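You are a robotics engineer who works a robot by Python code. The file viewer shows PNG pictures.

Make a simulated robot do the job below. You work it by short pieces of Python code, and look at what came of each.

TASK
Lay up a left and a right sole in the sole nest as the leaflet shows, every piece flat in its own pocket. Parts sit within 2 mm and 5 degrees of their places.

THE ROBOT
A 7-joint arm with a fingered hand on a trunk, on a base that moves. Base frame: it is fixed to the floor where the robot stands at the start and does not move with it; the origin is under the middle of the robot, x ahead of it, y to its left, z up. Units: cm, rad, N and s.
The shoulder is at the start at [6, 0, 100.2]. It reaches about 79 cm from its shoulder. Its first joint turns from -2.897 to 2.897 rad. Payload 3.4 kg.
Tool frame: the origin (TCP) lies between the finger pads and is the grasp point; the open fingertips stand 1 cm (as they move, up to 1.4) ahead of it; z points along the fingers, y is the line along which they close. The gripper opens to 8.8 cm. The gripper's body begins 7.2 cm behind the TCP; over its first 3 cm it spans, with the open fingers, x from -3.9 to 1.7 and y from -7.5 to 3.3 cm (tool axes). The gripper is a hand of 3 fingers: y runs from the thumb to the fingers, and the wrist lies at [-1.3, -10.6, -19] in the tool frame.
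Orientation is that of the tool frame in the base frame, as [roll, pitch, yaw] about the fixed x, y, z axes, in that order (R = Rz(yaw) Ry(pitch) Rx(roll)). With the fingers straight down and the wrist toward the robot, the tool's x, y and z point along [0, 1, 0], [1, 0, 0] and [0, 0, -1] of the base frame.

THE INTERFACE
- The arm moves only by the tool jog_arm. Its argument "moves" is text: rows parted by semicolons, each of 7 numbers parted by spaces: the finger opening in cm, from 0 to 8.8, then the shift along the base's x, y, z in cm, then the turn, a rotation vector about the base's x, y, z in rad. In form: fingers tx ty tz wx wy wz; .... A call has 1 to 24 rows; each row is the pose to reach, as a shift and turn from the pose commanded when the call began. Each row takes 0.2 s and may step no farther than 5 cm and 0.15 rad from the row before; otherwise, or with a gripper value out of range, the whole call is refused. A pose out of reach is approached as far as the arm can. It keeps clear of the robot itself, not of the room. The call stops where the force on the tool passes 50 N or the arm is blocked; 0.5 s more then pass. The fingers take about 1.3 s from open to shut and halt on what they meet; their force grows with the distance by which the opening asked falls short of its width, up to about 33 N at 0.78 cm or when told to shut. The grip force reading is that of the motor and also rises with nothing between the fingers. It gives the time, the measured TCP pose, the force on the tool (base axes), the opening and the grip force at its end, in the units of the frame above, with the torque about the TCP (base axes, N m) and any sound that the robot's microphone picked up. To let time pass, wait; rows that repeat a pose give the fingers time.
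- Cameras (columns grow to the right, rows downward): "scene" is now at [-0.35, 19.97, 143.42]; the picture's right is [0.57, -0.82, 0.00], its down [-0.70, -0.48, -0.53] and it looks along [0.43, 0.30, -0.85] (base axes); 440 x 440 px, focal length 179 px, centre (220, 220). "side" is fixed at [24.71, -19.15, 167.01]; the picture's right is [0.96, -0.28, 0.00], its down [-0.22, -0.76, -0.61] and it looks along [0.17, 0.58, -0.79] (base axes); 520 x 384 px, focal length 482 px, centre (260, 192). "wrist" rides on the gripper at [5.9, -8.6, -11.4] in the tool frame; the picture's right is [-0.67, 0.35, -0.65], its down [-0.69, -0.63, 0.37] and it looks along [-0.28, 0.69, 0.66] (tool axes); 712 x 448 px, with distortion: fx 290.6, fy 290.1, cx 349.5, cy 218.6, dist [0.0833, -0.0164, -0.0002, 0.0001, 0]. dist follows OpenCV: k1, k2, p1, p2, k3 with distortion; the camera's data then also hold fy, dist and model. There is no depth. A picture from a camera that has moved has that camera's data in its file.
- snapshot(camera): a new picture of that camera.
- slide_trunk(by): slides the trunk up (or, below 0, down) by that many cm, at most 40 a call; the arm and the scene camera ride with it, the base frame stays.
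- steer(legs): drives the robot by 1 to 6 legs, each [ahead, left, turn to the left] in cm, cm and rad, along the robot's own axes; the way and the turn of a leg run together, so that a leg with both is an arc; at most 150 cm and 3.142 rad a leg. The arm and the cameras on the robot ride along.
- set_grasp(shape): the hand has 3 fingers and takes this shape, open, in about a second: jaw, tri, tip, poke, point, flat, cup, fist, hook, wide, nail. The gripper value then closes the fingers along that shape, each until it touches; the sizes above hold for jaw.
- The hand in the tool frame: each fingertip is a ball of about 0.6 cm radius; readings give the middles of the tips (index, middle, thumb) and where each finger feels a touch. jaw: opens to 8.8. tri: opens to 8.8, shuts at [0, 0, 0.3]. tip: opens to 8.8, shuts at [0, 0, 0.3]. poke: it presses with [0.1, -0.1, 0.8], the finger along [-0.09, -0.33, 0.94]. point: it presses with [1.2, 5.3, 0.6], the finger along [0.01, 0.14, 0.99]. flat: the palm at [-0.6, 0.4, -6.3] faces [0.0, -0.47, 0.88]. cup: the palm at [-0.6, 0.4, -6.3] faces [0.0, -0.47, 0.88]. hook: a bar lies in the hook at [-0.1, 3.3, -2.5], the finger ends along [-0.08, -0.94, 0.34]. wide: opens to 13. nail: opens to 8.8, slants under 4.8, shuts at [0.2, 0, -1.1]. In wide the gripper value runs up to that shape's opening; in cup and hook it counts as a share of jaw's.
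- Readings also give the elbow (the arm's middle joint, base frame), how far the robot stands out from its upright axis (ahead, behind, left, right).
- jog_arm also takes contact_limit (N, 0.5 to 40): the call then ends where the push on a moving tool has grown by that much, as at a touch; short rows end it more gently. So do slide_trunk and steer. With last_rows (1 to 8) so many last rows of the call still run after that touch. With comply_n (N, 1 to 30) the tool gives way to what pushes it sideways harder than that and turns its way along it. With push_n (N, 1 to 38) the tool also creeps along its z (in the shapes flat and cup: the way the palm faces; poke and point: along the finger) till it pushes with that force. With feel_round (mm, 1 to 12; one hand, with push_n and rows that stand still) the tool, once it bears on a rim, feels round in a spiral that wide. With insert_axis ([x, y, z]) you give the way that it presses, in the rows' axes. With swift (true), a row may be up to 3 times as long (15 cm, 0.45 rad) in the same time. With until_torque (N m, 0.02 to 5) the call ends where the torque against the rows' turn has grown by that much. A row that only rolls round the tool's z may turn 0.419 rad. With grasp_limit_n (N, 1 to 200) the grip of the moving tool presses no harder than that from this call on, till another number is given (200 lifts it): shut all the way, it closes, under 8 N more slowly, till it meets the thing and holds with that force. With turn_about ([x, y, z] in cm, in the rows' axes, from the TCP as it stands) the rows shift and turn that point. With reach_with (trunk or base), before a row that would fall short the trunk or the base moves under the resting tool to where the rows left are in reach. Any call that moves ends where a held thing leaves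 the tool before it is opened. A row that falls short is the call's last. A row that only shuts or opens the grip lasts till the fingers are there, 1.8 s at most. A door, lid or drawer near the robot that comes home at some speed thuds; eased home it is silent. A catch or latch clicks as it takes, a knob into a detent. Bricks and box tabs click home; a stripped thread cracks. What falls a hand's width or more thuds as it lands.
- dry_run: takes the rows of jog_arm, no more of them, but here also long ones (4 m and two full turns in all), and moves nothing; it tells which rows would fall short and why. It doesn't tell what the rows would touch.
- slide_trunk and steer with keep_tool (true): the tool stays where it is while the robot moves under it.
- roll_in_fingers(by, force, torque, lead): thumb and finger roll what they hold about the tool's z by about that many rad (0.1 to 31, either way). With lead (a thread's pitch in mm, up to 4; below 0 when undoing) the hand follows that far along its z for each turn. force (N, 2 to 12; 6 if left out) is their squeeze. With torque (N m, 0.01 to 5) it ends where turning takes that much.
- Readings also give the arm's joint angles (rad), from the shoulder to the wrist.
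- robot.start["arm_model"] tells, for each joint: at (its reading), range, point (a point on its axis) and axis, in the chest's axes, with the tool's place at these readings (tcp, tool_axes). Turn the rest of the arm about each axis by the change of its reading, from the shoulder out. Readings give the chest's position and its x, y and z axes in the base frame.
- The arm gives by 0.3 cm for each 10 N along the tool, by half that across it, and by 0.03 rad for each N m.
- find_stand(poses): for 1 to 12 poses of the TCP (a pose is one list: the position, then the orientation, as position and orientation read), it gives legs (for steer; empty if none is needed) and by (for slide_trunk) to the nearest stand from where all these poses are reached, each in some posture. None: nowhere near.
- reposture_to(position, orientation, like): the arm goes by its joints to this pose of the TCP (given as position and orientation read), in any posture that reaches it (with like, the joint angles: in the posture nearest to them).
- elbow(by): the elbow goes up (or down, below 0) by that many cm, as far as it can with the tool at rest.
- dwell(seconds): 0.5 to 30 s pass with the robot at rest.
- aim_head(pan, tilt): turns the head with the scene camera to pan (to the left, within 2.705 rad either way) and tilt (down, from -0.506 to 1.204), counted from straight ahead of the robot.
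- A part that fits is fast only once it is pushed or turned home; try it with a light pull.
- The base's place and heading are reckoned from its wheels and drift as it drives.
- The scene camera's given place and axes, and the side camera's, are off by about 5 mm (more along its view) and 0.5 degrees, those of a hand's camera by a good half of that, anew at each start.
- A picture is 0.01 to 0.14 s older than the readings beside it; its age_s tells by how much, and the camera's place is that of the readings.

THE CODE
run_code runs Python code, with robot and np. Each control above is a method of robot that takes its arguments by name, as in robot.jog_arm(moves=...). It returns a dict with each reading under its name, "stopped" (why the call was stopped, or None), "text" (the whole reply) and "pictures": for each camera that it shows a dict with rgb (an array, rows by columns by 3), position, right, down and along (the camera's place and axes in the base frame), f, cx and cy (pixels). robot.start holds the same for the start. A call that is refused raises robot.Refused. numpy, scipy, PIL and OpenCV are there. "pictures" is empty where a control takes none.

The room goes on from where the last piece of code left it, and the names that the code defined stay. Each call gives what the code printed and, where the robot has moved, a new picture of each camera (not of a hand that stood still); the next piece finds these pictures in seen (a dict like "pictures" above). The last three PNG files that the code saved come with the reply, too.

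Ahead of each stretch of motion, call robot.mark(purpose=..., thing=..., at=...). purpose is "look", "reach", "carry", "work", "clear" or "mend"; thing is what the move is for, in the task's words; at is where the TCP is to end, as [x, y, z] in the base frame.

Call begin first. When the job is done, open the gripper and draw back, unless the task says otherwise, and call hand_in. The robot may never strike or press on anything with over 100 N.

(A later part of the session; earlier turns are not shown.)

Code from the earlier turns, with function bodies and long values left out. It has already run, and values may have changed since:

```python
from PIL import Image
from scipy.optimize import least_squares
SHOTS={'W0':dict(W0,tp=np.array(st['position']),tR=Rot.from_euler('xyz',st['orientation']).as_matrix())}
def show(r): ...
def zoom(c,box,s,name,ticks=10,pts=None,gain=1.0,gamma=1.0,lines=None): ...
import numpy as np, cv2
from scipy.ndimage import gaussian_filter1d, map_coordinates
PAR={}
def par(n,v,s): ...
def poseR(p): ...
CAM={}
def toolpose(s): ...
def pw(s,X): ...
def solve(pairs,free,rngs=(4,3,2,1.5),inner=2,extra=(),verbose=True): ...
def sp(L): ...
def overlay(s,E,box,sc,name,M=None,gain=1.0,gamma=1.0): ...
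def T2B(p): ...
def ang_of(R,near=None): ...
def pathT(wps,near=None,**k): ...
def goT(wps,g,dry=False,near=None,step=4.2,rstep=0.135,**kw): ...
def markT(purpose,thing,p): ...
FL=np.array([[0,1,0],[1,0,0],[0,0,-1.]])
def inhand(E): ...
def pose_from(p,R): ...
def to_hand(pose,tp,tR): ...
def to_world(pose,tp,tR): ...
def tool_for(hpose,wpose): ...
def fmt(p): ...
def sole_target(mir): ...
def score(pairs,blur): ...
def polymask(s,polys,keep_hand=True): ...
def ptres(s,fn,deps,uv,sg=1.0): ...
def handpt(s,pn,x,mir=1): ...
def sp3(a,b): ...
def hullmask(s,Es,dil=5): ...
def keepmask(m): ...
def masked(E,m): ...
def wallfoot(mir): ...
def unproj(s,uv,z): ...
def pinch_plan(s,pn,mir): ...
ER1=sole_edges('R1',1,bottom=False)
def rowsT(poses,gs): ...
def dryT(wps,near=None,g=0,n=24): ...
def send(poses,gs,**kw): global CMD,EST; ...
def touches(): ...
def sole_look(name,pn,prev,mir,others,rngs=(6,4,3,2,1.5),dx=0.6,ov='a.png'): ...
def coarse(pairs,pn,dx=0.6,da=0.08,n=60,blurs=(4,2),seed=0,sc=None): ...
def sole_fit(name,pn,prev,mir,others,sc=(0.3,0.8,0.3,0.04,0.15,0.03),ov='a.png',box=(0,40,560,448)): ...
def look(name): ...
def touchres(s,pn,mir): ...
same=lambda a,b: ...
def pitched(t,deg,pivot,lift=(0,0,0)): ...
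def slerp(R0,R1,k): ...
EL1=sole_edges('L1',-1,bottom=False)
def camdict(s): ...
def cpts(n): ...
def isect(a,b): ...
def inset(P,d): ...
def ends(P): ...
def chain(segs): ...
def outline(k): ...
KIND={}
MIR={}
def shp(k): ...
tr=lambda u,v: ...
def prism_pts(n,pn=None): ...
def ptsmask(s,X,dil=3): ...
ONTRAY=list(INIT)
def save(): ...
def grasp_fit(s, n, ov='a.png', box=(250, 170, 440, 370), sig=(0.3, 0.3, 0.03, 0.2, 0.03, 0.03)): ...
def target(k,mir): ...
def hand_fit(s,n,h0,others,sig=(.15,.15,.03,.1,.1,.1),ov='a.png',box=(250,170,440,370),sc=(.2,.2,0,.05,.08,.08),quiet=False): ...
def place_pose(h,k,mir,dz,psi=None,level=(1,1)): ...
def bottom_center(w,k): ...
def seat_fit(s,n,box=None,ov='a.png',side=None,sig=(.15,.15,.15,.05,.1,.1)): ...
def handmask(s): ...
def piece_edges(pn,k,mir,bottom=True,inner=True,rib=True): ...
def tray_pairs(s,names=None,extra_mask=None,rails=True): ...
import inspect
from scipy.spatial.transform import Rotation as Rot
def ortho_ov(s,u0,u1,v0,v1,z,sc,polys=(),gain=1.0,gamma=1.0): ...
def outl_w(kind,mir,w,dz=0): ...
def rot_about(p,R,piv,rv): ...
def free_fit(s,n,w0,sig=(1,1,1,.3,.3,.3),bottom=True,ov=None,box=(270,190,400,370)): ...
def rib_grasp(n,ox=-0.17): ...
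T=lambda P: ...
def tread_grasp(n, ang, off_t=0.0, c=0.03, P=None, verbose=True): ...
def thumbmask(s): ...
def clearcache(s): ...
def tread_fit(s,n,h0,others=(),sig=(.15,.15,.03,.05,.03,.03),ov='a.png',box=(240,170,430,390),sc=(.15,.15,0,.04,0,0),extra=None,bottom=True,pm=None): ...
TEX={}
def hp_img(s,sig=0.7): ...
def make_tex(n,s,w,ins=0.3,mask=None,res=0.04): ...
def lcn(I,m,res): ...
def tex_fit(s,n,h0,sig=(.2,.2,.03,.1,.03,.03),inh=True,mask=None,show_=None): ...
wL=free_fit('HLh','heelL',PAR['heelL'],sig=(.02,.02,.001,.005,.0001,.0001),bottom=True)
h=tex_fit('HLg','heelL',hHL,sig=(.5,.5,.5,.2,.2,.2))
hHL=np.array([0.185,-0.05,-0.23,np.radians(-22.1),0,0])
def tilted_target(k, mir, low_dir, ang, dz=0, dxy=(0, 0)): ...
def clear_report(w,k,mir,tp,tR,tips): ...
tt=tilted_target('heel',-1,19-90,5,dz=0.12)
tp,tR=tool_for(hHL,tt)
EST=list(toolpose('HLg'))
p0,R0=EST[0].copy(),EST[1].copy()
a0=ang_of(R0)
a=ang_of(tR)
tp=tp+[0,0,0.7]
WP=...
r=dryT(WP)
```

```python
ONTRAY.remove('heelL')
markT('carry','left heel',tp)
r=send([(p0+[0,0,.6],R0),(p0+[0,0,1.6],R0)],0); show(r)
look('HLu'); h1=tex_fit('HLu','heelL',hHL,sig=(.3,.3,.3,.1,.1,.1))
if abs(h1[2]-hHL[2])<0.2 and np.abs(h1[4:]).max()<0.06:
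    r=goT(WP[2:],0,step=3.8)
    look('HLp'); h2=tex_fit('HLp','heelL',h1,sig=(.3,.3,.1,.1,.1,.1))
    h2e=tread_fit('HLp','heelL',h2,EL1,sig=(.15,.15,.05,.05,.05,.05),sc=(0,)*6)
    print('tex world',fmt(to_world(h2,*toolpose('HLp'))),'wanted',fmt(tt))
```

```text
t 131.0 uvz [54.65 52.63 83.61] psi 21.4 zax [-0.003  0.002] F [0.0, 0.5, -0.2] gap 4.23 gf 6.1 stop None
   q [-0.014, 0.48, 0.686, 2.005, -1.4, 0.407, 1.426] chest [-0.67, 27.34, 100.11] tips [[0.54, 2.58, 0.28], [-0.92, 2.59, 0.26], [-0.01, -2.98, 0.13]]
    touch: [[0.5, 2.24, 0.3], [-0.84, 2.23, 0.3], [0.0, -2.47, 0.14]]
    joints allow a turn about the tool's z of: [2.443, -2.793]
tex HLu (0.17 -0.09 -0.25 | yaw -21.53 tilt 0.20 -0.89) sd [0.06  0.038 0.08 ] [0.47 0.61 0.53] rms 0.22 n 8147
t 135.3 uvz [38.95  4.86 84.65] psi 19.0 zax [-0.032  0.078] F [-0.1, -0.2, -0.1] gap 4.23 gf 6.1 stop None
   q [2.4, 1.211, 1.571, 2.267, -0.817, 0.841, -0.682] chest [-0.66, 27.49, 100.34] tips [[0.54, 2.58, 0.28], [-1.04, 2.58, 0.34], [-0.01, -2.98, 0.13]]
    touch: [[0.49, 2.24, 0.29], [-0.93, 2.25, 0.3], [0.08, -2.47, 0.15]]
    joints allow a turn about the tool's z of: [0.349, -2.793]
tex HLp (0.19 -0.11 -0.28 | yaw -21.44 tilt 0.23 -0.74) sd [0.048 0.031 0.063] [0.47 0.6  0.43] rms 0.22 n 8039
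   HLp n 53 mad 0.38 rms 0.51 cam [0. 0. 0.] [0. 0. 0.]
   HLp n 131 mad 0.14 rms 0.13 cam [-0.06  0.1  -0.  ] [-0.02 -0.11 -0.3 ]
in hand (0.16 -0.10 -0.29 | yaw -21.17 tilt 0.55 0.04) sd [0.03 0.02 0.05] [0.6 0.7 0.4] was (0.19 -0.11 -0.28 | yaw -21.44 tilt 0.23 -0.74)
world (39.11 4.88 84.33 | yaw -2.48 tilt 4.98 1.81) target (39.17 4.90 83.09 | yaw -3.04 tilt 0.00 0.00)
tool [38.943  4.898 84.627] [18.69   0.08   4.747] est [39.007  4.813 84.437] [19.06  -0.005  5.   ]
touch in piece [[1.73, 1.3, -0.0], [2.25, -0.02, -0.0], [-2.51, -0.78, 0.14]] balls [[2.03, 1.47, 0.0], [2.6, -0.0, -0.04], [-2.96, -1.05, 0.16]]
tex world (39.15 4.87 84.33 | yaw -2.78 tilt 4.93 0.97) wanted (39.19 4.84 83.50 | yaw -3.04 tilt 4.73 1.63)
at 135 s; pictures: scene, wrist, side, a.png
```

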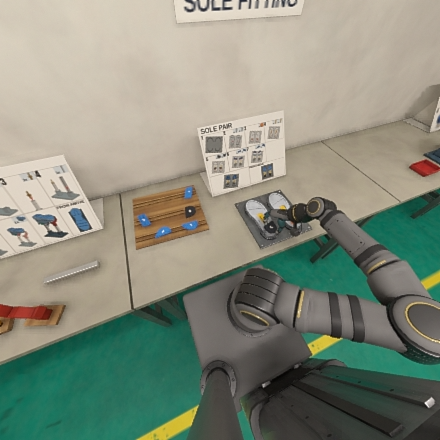

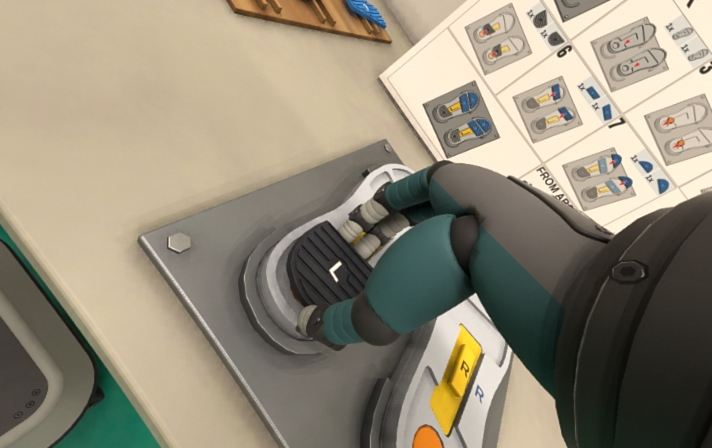

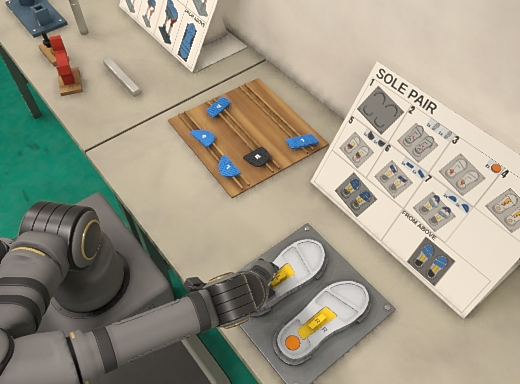

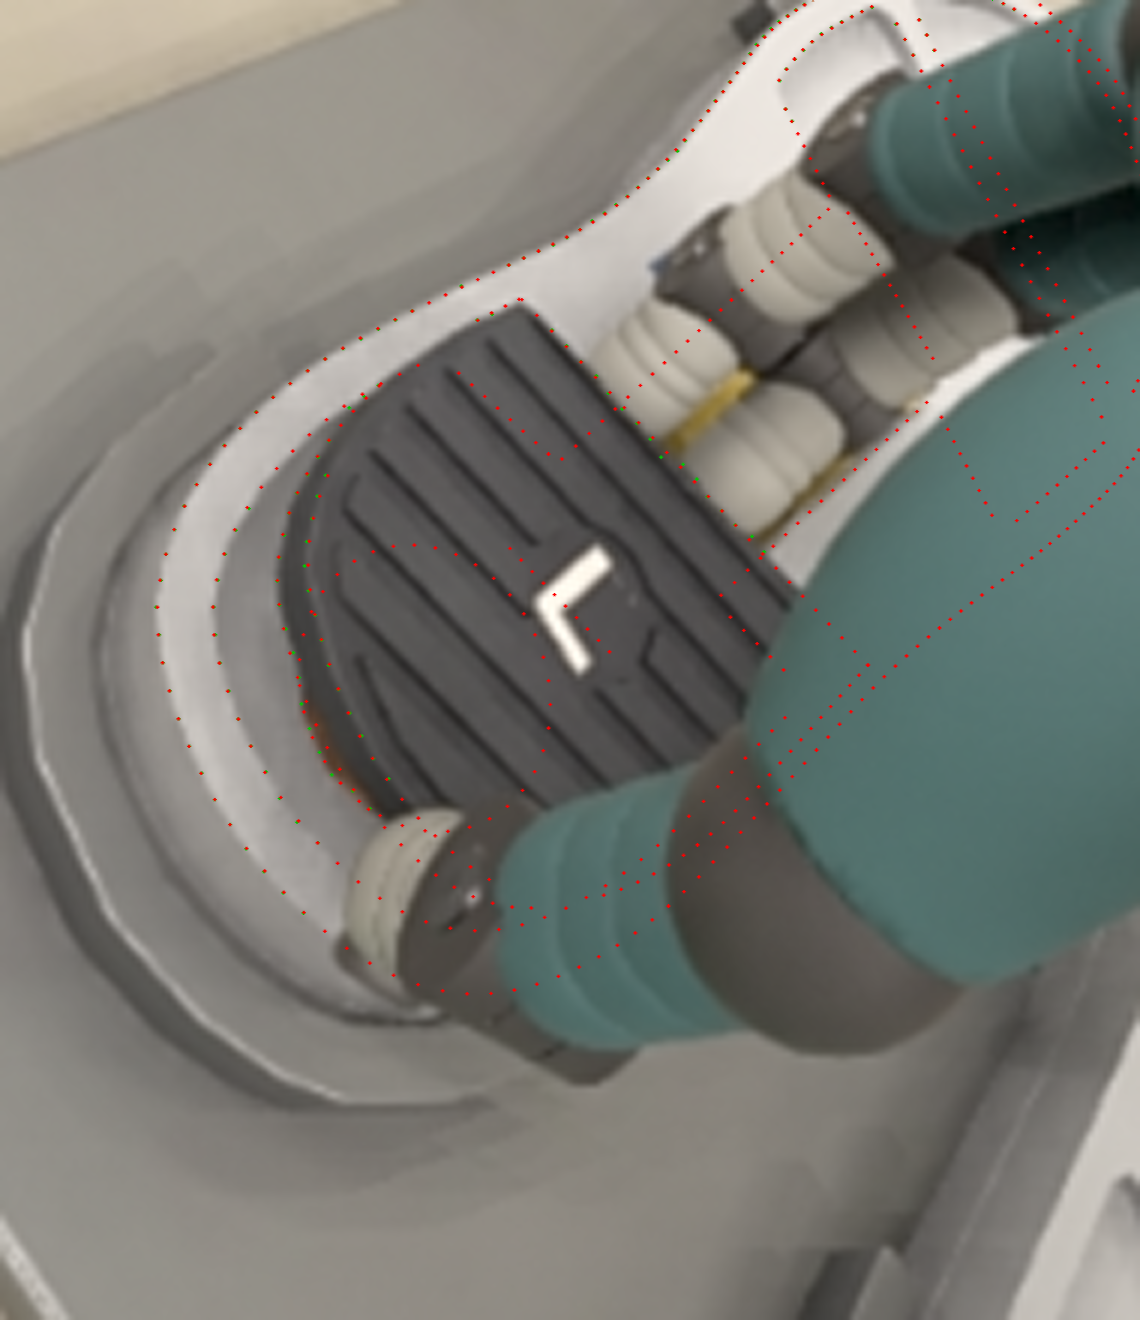

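```python
EST=list(toolpose('HLp')); p0,R0=EST[0].copy(),EST[1].copy()
hm_=(h2+h2e)/2
tp,tR=tool_for(hm_,tt); print(tp-p0,ang_of(tR),ang_of(R0))
poses=[(tp+[0,0,0.5],tR),(tp+[0,0,0.2],tR),(tp+[0,0,-0.04],tR)]
markT('carry','left heel',poses[-1][0])
r=send(poses,0,contact_limit=3); show(r)
look('HLq'); h3=tex_fit('HLq','heelL',hm_,sig=(.3,.3,.1,.1,.1,.1))
h3e=tread_fit('HLq','heelL',h3,EL1,sig=(.15,.15,.05,.05,.05,.05),sc=(0,)*6,box=(250,190,410,370))
w=to_world(h3,*toolpose('HLq')); print('tex world',fmt(w),'wanted',fmt(tt)); clear_report(w,'heel',-1,*toolpose('HLq'),SHOTS['HLq']['tips'])
```

```text
[ 0.06  -0.029 -0.828] [18.279  0.414  4.609] [18.69   0.08   4.747]
t 136.2 uvz [39.08  4.88 83.74] psi 18.9 zax [-0.028  0.081] F [0.2, -0.4, 1.8] gap 4.23 gf 5.5 stop None
   q [2.386, 1.215, 1.539, 2.265, -0.833, 0.819, -0.688] chest [-0.66, 27.49, 100.34] tips [[0.54, 2.58, 0.28], [-1.04, 2.58, 0.34], [-0.01, -2.98, 0.13]]
    touch: [[0.38, 2.3, 0.57], [-0.91, 2.23, 0.28], [-0.01, -2.53, 0.29]]
    joints allow a turn about the tool's z of: [0.698, -2.793]
tex HLq (0.20 -0.12 -0.30 | yaw -21.43 tilt 0.35 -0.93) sd [0.049 0.032 0.065] [0.47 0.61 0.45] rms 0.22 n 8036
   HLq n 54 mad 0.32 rms 0.35 cam [0. 0. 0.] [0. 0. 0.]
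   HLq n 126 mad 0.11 rms 0.14 cam [-0.03  0.06  0.05] [ 0.01 -0.06 -0.16]
in hand (0.19 -0.11 -0.32 | yaw -21.77 tilt -0.04 0.40) sd [0.03 0.02 0.05] [0.6 0.6 0.4] was (0.20 -0.12 -0.30 | yaw -21.43 tilt 0.35 -0.93)
world (39.32 4.84 83.43 | yaw -3.05 tilt 4.47 1.87) target (39.17 4.90 83.09 | yaw -3.04 tilt 0.00 0.00)
tool [39.115  4.856 83.756] [18.705 -0.06   4.873] est [39.002  4.869 83.759] [18.279  0.414  4.609]
touch in piece [[1.78, 1.24, -0.24], [2.19, 0.01, 0.05], [-2.57, -0.92, 0.01]] balls [[1.98, 1.49, 0.05], [2.56, 0.02, -0.01], [-2.98, -1.09, 0.17]]
tex world (39.34 4.83 83.45 | yaw -2.76 tilt 5.26 0.73) wanted (39.19 4.84 83.50 | yaw -3.04 tilt 4.73 1.63)
piece bottom over rim -0.23 0.29 ball centres over rim [0.62 0.42 0.71] in sole [[-4.59, -1.04], [-4.01, 0.41], [-9.55, 1.54]]
at 136 s; pictures: scene, wrist, side, a.png
```

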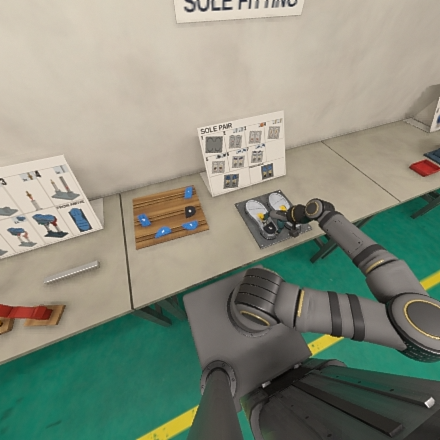

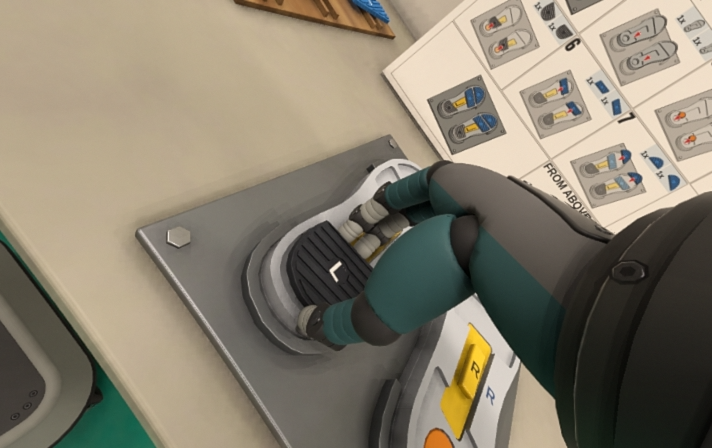

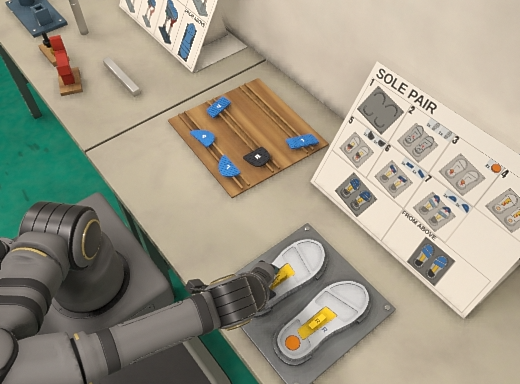

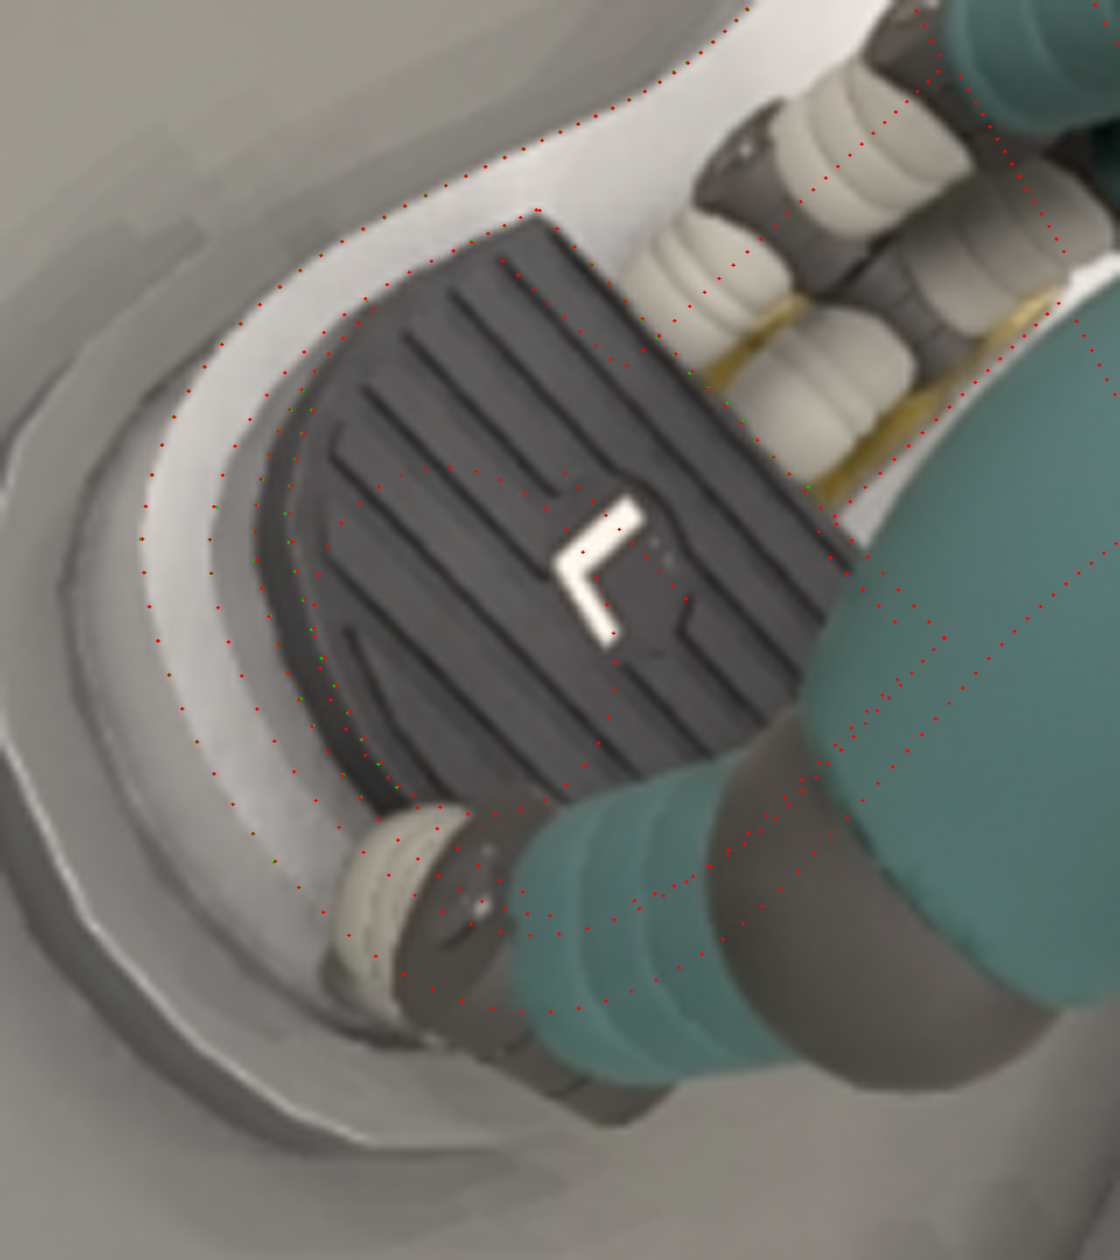

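```python
EST=list(toolpose('HLq')); p0,R0=EST[0].copy(),EST[1].copy()
p1=p0+[-0.1,0.0,0.02]
markT('carry','left heel',p1)
r=send([(p1,R0),(p1,R0)],0)
markT('clear','left heel',p1+[0,0,2.2])
r=send([(p1,R0),(p1,R0),(p1+[0,0,0.8],R0),(p1+[0,0,2.2],R0)],[5.0,5.0,5.1,5.6]); show(r)
look('HLv'); CAM['HLv']['mask']=handmask('HLv')|thumbmask('HLv')
def seat_tread(s,n,E,extra=None,ov='a.png',tex=True,sig=(.2,.2,.2,.05,.08,.08)):
    k=KIND[n]; t=target(k,MIR[n]); pn=n+'_s'; par(pn,t,sig); m=ptsmask(s,prism_pts(n,pn),5)
    if extra is not None: m=m|extra
    solve([(s,e) for e in masked(E,m)],['cam_'+s],rngs=(5,3,2,1.5))
    w=None
    if tex:
        w=tex_fit(s,n,t,sig=sig,inh=False,mask=CAM[s]['mask']); print('  tex off target',fmt(w-t)); PAR[pn][:]=w
    Ep=piece_edges(pn,k,MIR[n],bottom=False); M,sd=solve([(s,e) for e in Ep],[pn],rngs=(2.5,2,1.5)); print('  edges off target',fmt(PAR[pn]-t),sd[pn][:3].round(2),np.degrees(sd[pn][3:]).round(1))
    if ov:
        uv=pw(s,prism_pts(n,pn)); lo=np.maximum(uv.min(0)-25,0).astype(int); hi=np.minimum(uv.max(0)+25,[712,448]).astype(int); sc=int(min(12,760//max(hi-lo)))
        PAR[pn][:]=t; a=overlay(s,Ep,(*lo,*hi),sc,None,None,gamma=0.7); b=zoom(CAM[s],(*lo,*hi),sc,None,ticks=0,gamma=0.7); Image.fromarray(np.hstack([a,b])).save(ov)
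    return w
w=seat_tread('HLv','heelL',EL1)
```

```text
t 138.9 uvz [39.01  4.89 85.88] psi 19.0 zax [-0.029  0.078] F [0.2, -0.1, 0.0] gap 5.45 gf 0.1 stop None
   q [2.41, 1.204, 1.618, 2.262, -0.792, 0.873, -0.672] chest [-0.67, 27.37, 100.06] tips [[0.51, 3.22, 0.3], [-1.0, 3.33, 0.32], [-0.08, -3.47, 0.24]]
    joints allow a turn about the tool's z of: [0.175, -2.793]
   HLv n 123 mad 0.13 rms 0.15 cam [-0.01  0.11 -0.03] [ 0.02 -0.06 -0.19]
tex HLv (39.21 4.92 83.03 | yaw -1.84 tilt 0.12 -0.34) sd [0.062 0.013 0.093] [0.43 0.67 0.63] rms 0.21 n 9074
  tex off target (0.03 0.02 -0.07 | yaw 1.20 tilt 0.12 -0.34)
   HLv n 41 mad 0.10 rms 0.12 cam [-0.01  0.11 -0.03] [ 0.02 -0.06 -0.19]
  edges off target (-0.03 0.02 0.02 | yaw 0.75 tilt -1.28 0.54) [0.1  0.01 0.16] [0.7 1.  0.8]
at 139 s; pictures: scene, wrist, side, a.png
```

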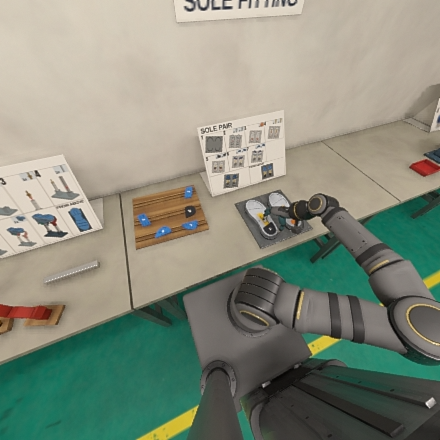

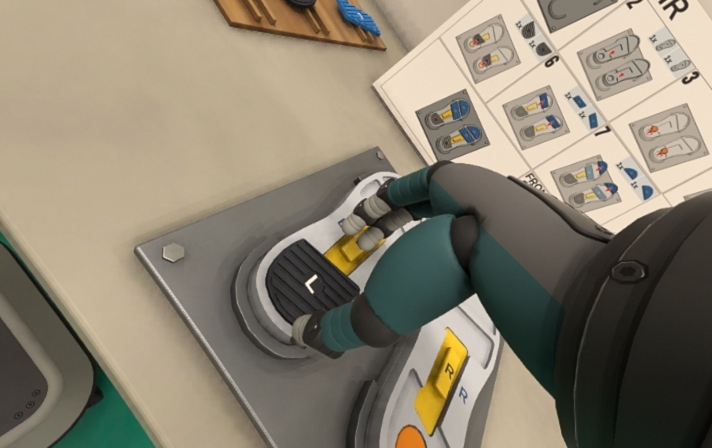

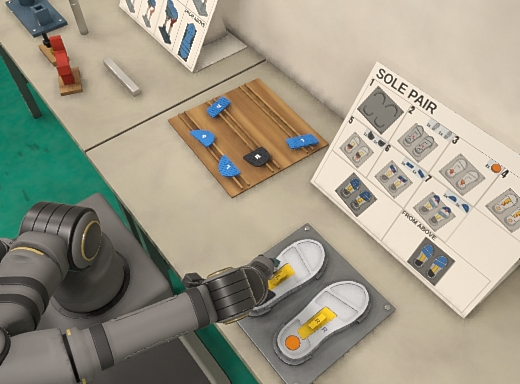

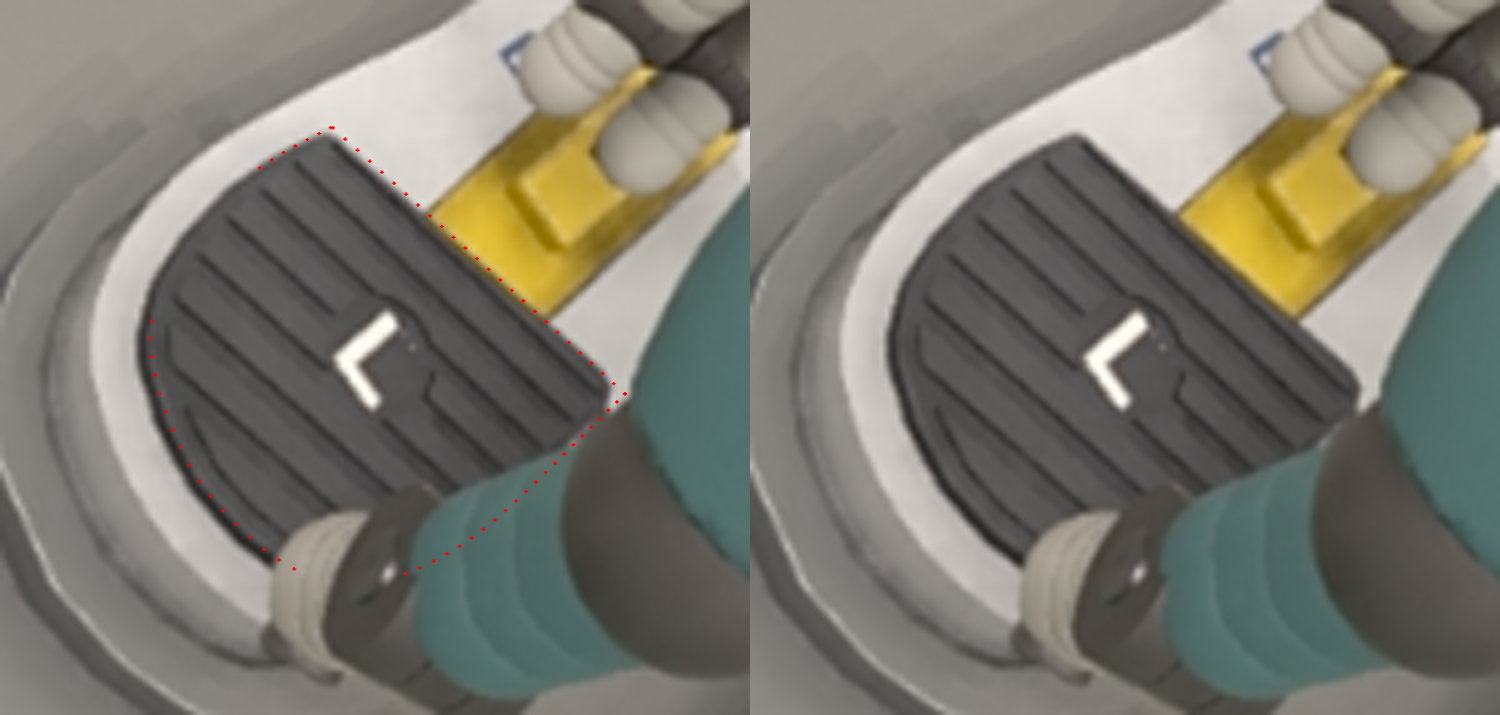

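```python
g,R=tread_grasp('heelR',-19.1,0.0,c=0.0); a=ang_of(R); print(g,a)
EST=list(toolpose('HLv')); p0,R0=EST[0].copy(),EST[1].copy(); nR=-R[:,2]
WP=[(p0+[3.5,2.0,1.5],23,0,3),(np.array([52,18,87.3]),52,a[1]*.5,a[2]*.5),(g+nR*3.6+[0,-1,0],*a),(g+nR*2.2,*a)]
if dryT(WP):
    markT('reach','right heel',g)
    r=goT(WP,lambda i,n:min(6.4,5.6+0.2*i))
    look('HRh'); solve(tray_pairs('HRh',[k for k in ONTRAY if k!='heelR'],extra_mask=ptsmask('HRh',prism_pts('heelR'),6)),['cam_HRh'],rngs=(5,3,2,1.5)); print(toolpose('HRh')[0],ang_of(toolpose('HRh')[1]))
    wR=free_fit('HRh','heelR',PAR['heelR'],sig=(.3,.3,.05,.1,.02,.03),bottom=True,ov='a.png',box=(250,210,400,380)); print(fmt(PAR['heelR']))
```

```text
index 2.11 middle 2.11 thumb -2.63 width 4.74 slopes [0.1 0.1 1.1]
[60.823 32.271 81.971] [ 77.692  -1.538 -13.356]
11 11 every row is in reach
t 142.2 uvz [60.25 32.23 84.06] psi 77.7 zax [ 0.229 -0.025] F [0.2, 0.1, -0.5] gap 6.24 gf 0.1 stop None
   q [1.147, 1.262, 1.464, 1.881, -0.956, 0.74, -0.904] chest [-0.58, 27.55, 100.07] tips [[0.44, 3.8, 0.34], [-1.0, 3.64, 0.33], [0.0, -3.84, 0.31]]
    joints allow a turn about the tool's z of: [0.873, -2.618]
   HRh n 523 mad 0.23 rms 0.29 cam [ 0.09 -0.02 -0.05] [ 0.01 -0.01  0.07]
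[60.334 32.15  84.06 ] [ 77.546  -1.469 -13.237]
   HRh n 84 mad 0.23 rms 0.38 cam [ 0.09 -0.02 -0.05] [ 0.01 -0.01  0.07]
HRh (60.96 32.53 81.72 | yaw 96.82 tilt -1.41 -12.93) sd [0.03 0.02 0.03] [0.4 0.4 0.4]
(60.94 32.52 81.73 | yaw 96.79 tilt -1.34 -13.38)
at 142 s; pictures: scene, wrist, side, a.png
```

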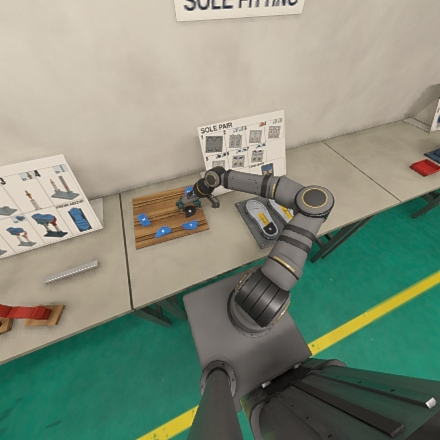

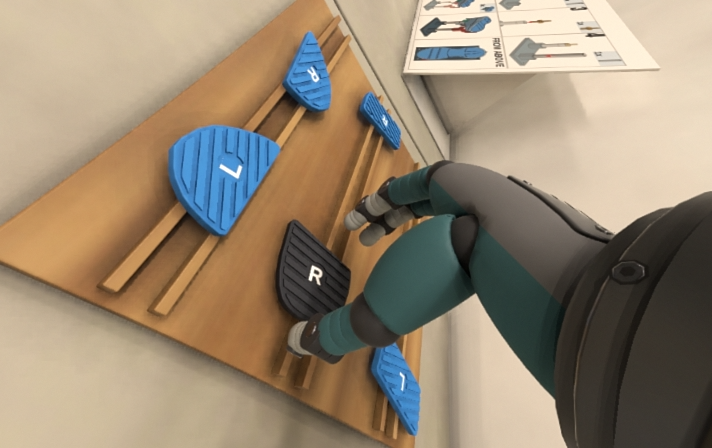

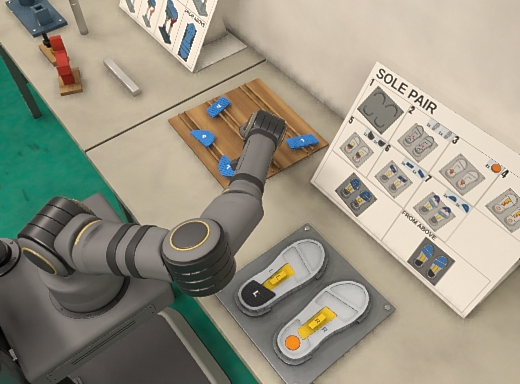

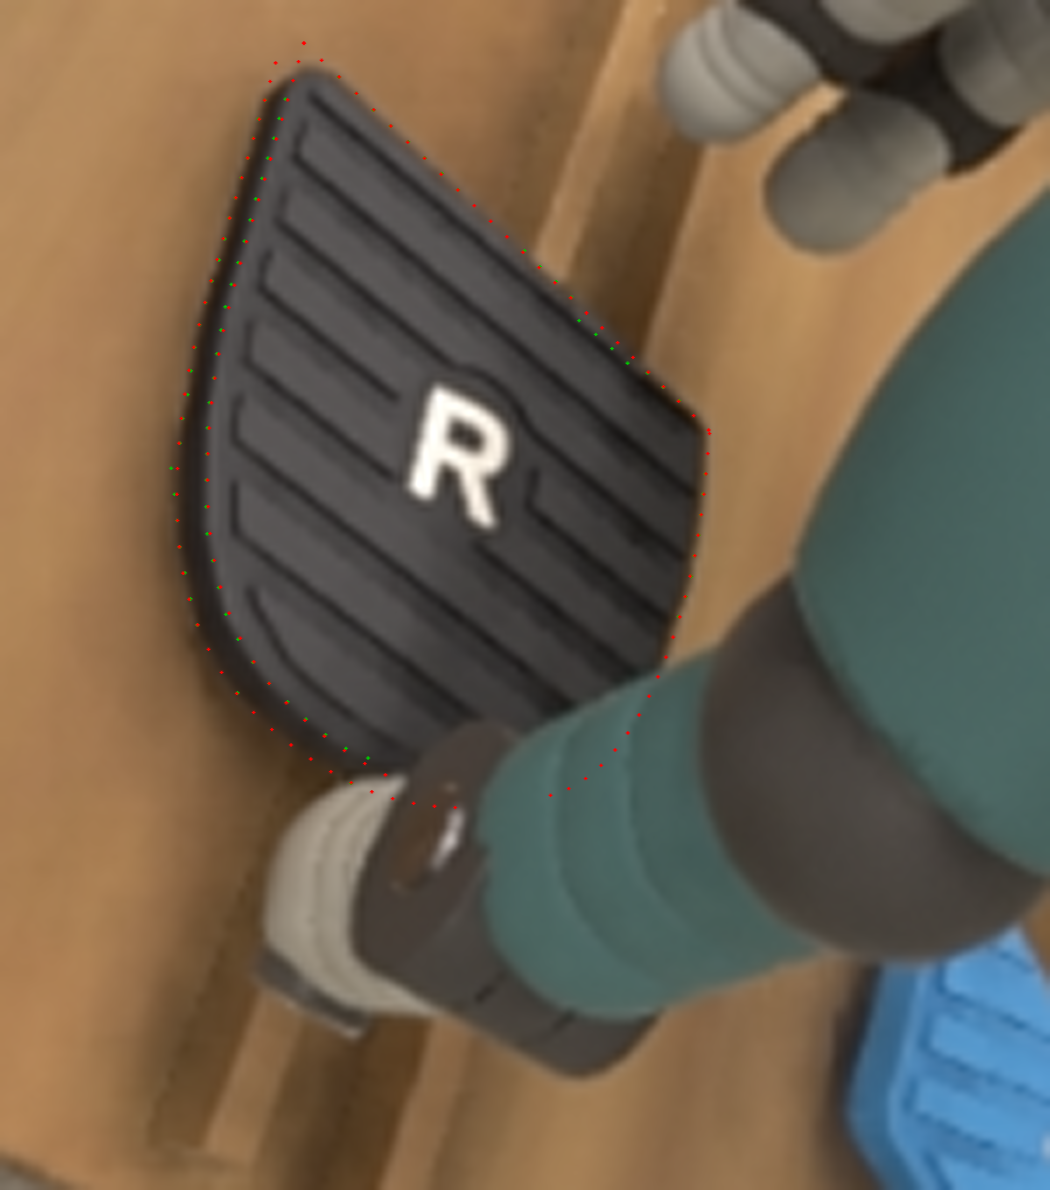

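```python
PAR['heelR'][:]=wR; make_tex('heelR','HRh',wR)
g,R=tread_grasp('heelR',-19.1,0.05,c=0.02); nR=-R[:,2]; TR=PAR['tray']
def rail_clear(g,R,tips):
    out=[]
    for t in tips:
        q=(g+R@t-TR[:3])@poseR(TR); d=min(np.hypot(max(abs(q[0]-x)-0.12,0),max(q[2]-0.738,0)) for x in PAR['rails'][:6]); out.append((round(d-0.6,2),round(q[2]-0.6,2)))
    return out
print(rail_clear(g,R,[[.5,3.4,.3],[-.95,3.3,.3],[0,-3.5,.3],[.5,2.6,.3],[-.95,2.6,.3],[0,-2.9,.3]]))
EST=list(toolpose('HRh'))
if min(x[0] for x in rail_clear(g,R,[[-.95,3.3,.3],[-.95,2.6,.3],[.5,2.6,.3]]))>-0.05:
    markT('reach','right heel',g)
    r=send([(g+nR*1.2,R),(g+nR*0.4,R),(g,R),(g,R),(g,R),(g,R)],[5.8,5.7,5.7]+[0]*3,grasp_limit_n=6); show(r)
    look('HRg'); CAM['HRg']['mask']=handmask('HRg')|thumbmask('HRg')
    solve(tray_pairs('HRg',[k for k in ONTRAY if k!='heelR'],extra_mask=ptsmask('HRg',prism_pts('heelR'),8)),['cam_HRg'],rngs=(4,3,2,1.5))
    h0=to_hand(PAR['heelR'],*toolpose('HRg')); print(fmt(h0)); h0[0]-=0.12
    hHR=tex_fit('HRg','heelR',h0,sig=(.3,.3,.08,.1,.08,.08)); he=tread_fit('HRg','heelR',hHR,sig=(.15,.15,.05,.05,.05,.05),sc=(0,)*6,box=(250,190,410,370))
```

```text
index 2.11 middle 2.11 thumb -2.63 width 4.74 slopes [0.1 0.1 1.8]
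[(np.float64(-0.0), np.float64(0.45)), (np.float64(0.3), np.float64(0.78)), (np.float64(0.56), np.float64(0.4)), (np.float64(0.1), np.float64(0.43)), (np.float64(0.21), np.float64(0.76)), (np.float64(0.47), np.float64(0.42))]
t 144.5 uvz [60.6  32.47 82.03] psi 77.7 zax [ 0.229 -0.025] F [-0.8, -0.4, 1.2] gap 4.29 gf 5.8 stop None
   q [1.119, 1.307, 1.424, 1.866, -1.007, 0.717, -0.902] chest [-0.68, 27.47, 100.07] tips [[0.5, 2.7, 0.32], [-0.87, 2.74, 0.26], [-0.04, -2.84, 0.26]]
    mean force: [-0.12, 0.14, 0.66]
    touch: [[0.47, 2.23, 0.28], [-0.85, 2.28, 0.32], [-0.03, -2.37, 0.28]]
    joints allow a turn about the tool's z of: [0.524, -2.443]
   HRg n 507 mad 0.28 rms 0.33 cam [ 0.1  -0.13 -0.08] [-0.05  0.08 -0.01]
(0.24 -0.05 -0.36 | yaw 19.26 tilt 0.26 -0.01)
tex HRg (0.20 -0.06 -0.35 | yaw 18.97 tilt -0.01 -0.23) sd [0.041 0.027 0.055] [0.44 0.58 0.41] rms 0.23 n 7734
   HRg n 65 mad 0.36 rms 0.41 cam [ 0.1  -0.13 -0.08] [-0.05  0.08 -0.01]
in hand (0.19 -0.05 -0.36 | yaw 19.22 tilt 0.15 -0.28) sd [0.04 0.02 0.05] [0.7 0.8 0.7] was (0.20 -0.06 -0.35 | yaw 18.97 tilt -0.01 -0.23)
world (60.95 32.47 81.72 | yaw 96.82 tilt -1.17 -13.10) target (39.24 -6.18 83.10 | yaw 4.07 tilt 0.00 0.00)
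tool [60.785 32.31  82.054] [ 77.561  -1.4   -13.194] est [60.799 32.293 81.97 ] [ 77.725  -1.375 -12.936]
touch in piece [[2.1, -0.18, 0.07], [1.72, -1.44, 0.03], [-2.41, 0.86, 0.09]] balls [[2.56, -0.31, 0.02], [2.14, -1.61, 0.09], [-2.85, 1.01, 0.11]]
at 145 s; pictures: scene, wrist, side, a.png
```

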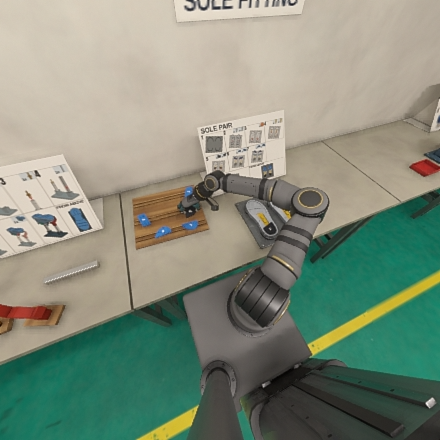

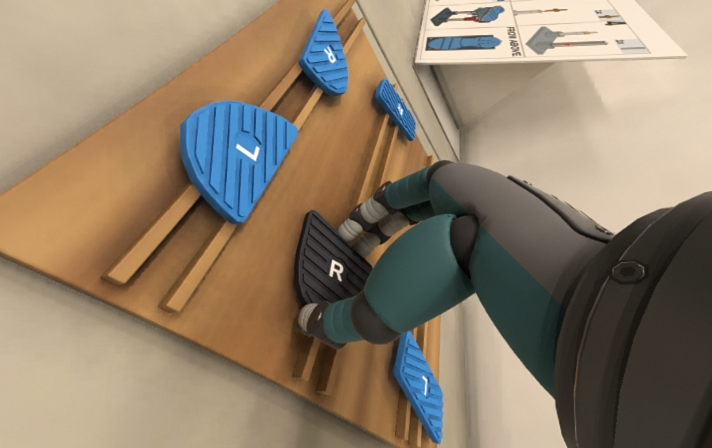

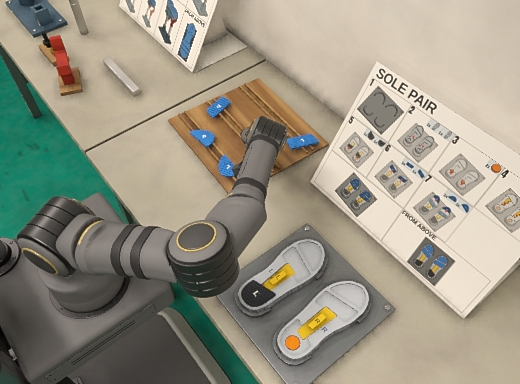

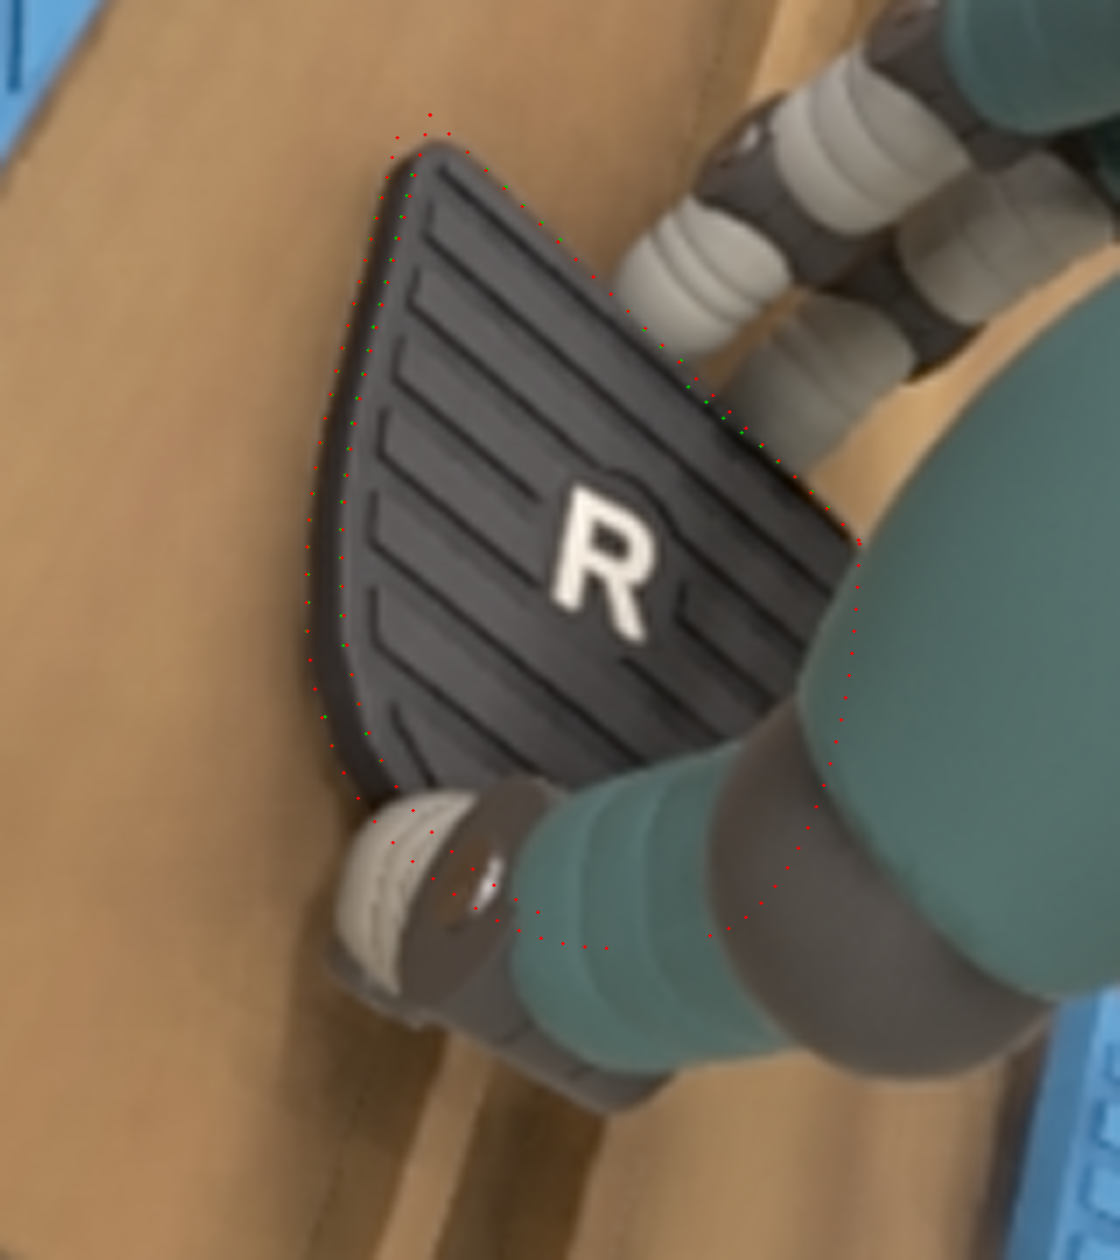

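```python
ONTRAY.remove('heelR')
tt=tilted_target('heel',1,75,5,dz=0.08)
tp,tR=tool_for(hHR,tt); print(tp,ang_of(tR)); clear_report(tt,'heel',1,tp,tR,SHOTS['HRg']['tips'])
EST=list(toolpose('HRg')); p0,R0=EST[0].copy(),EST[1].copy(); a0=ang_of(R0); a=ang_of(tR); tp=tp+[0,0,0.75]; up_=np.array([-0.1,0,1])
WP=[(p0+up_*.6,*a0),(p0+up_*1.7,*a0),(p0+[-1.2,-2.5,3.9],a0[0]-6,a0[1],a0[2]*.8),(np.array([52,13,87.2]),28,0,-6),(np.array([tp[0]+2.5,tp[1]+3.0,86.7]),a[0]+4,a[1],a[2]),(tp+[0,0,1.1],*a),(tp,*a)]
if dryT(WP):
    markT('carry','right heel',tp)
    r=send([(p0+up_*.6,R0),(p0+up_*1.7,R0)],0); show(r)
    look('HRu'); h1=tex_fit('HRu','heelR',hHR,sig=(.3,.3,.3,.1,.1,.1))
    if abs(h1[2]-hHR[2])<0.13 and np.abs(h1[4:]).max()<0.05:
        r=goT(WP[2:],0,step=3.8)
        look('HRp'); h2=tex_fit('HRp','heelR',h1,sig=(.3,.3,.1,.1,.1,.1))
        h2e=tread_fit('HRp','heelR',h2,ER1,sig=(.15,.15,.05,.05,.05,.05),sc=(0,)*6)
        print('tex world',fmt(to_world(h2,*toolpose('HRp'))),'wanted',fmt(tt))
```

```text
[39.078 -5.989 83.803] [-14.912   0.234  -4.987]
piece bottom over rim -0.23 0.29 ball centres over rim [0.52 0.7  0.65] in sole [[-4.17, 0.16], [-4.57, -1.14], [-9.58, 1.45]]
15 15 every row is in reach
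t 145.4 uvz [60.52 32.42 83.6 ] psi 77.7 zax [ 0.229 -0.025] F [0.4, 0.0, 0.2] gap 4.29 gf 6.4 stop None
   q [1.133, 1.283, 1.457, 1.873, -0.983, 0.74, -0.895] chest [-0.68, 27.47, 100.07] tips [[0.5, 2.7, 0.32], [-0.87, 2.74, 0.26], [-0.04, -2.84, 0.26]]
    touch: [[0.45, 2.3, 0.29], [-0.92, 2.31, 0.29], [-0.04, -2.47, 0.32]]
    joints allow a turn about the tool's z of: [0.524, -2.443]
tex HRu (0.15 -0.05 -0.34 | yaw 18.91 tilt -0.04 -0.68) sd [0.055 0.035 0.074] [0.46 0.6  0.52] rms 0.24 n 7787
t 148.9 uvz [38.98 -5.9  84.53] psi -15.0 zax [-0.03  -0.076] F [0.7, 0.2, -0.2] gap 4.17 gf 5.8 stop None
   q [2.381, 0.81, 1.41, 2.218, -0.96, 0.396, -0.162] chest [-0.63, 27.48, 100.23] tips [[0.4, 2.75, 0.33], [-0.87, 2.74, 0.26], [0.1, -2.76, 0.2]]
    touch: [[0.59, 2.28, 0.37], [-0.91, 2.26, 0.29], [0.03, -2.41, 0.39]]
    joints allow a turn about the tool's z of: [0.349, -3.142]
tex HRp (0.14 -0.05 -0.36 | yaw 18.79 tilt -0.86 -1.27) sd [0.046 0.029 0.061] [0.47 0.63 0.47] rms 0.23 n 7504
   HRp n 68 mad 0.39 rms 0.36 cam [0. 0. 0.] [0. 0. 0.]
   HRp n 283 mad 0.11 rms 0.13 cam [-0.02  0.07 -0.03] [ 0.04 -0.1  -0.01]
in hand (0.15 -0.06 -0.36 | yaw 17.95 tilt -1.64 -0.72) sd [0.04 0.02 0.05] [0.8 0.9 0.6] was (0.14 -0.05 -0.36 | yaw 18.79 tilt -0.86 -1.27)
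world (39.09 -6.06 84.15 | yaw 3.00 tilt -6.11 1.30) target (39.24 -6.18 83.10 | yaw 4.07 tilt 0.00 0.00)
tool [38.978 -5.941 84.508] [-14.985   0.395  -4.594] est [39.078 -5.989 84.553] [-14.912   0.234  -4.987]
touch in piece [[2.23, -0.04, -0.01], [1.75, -1.46, 0.02], [-2.4, 0.87, 0.01]] balls [[2.62, -0.37, 0.01], [2.22, -1.57, 0.05], [-2.72, 1.04, 0.2]]
tex world (39.09 -6.05 84.15 | yaw 3.86 tilt -5.49 0.56) wanted (39.25 -6.12 83.46 | yaw 4.07 tilt -4.83 1.29)
at 149 s; pictures: scene, wrist, side, a.png
```

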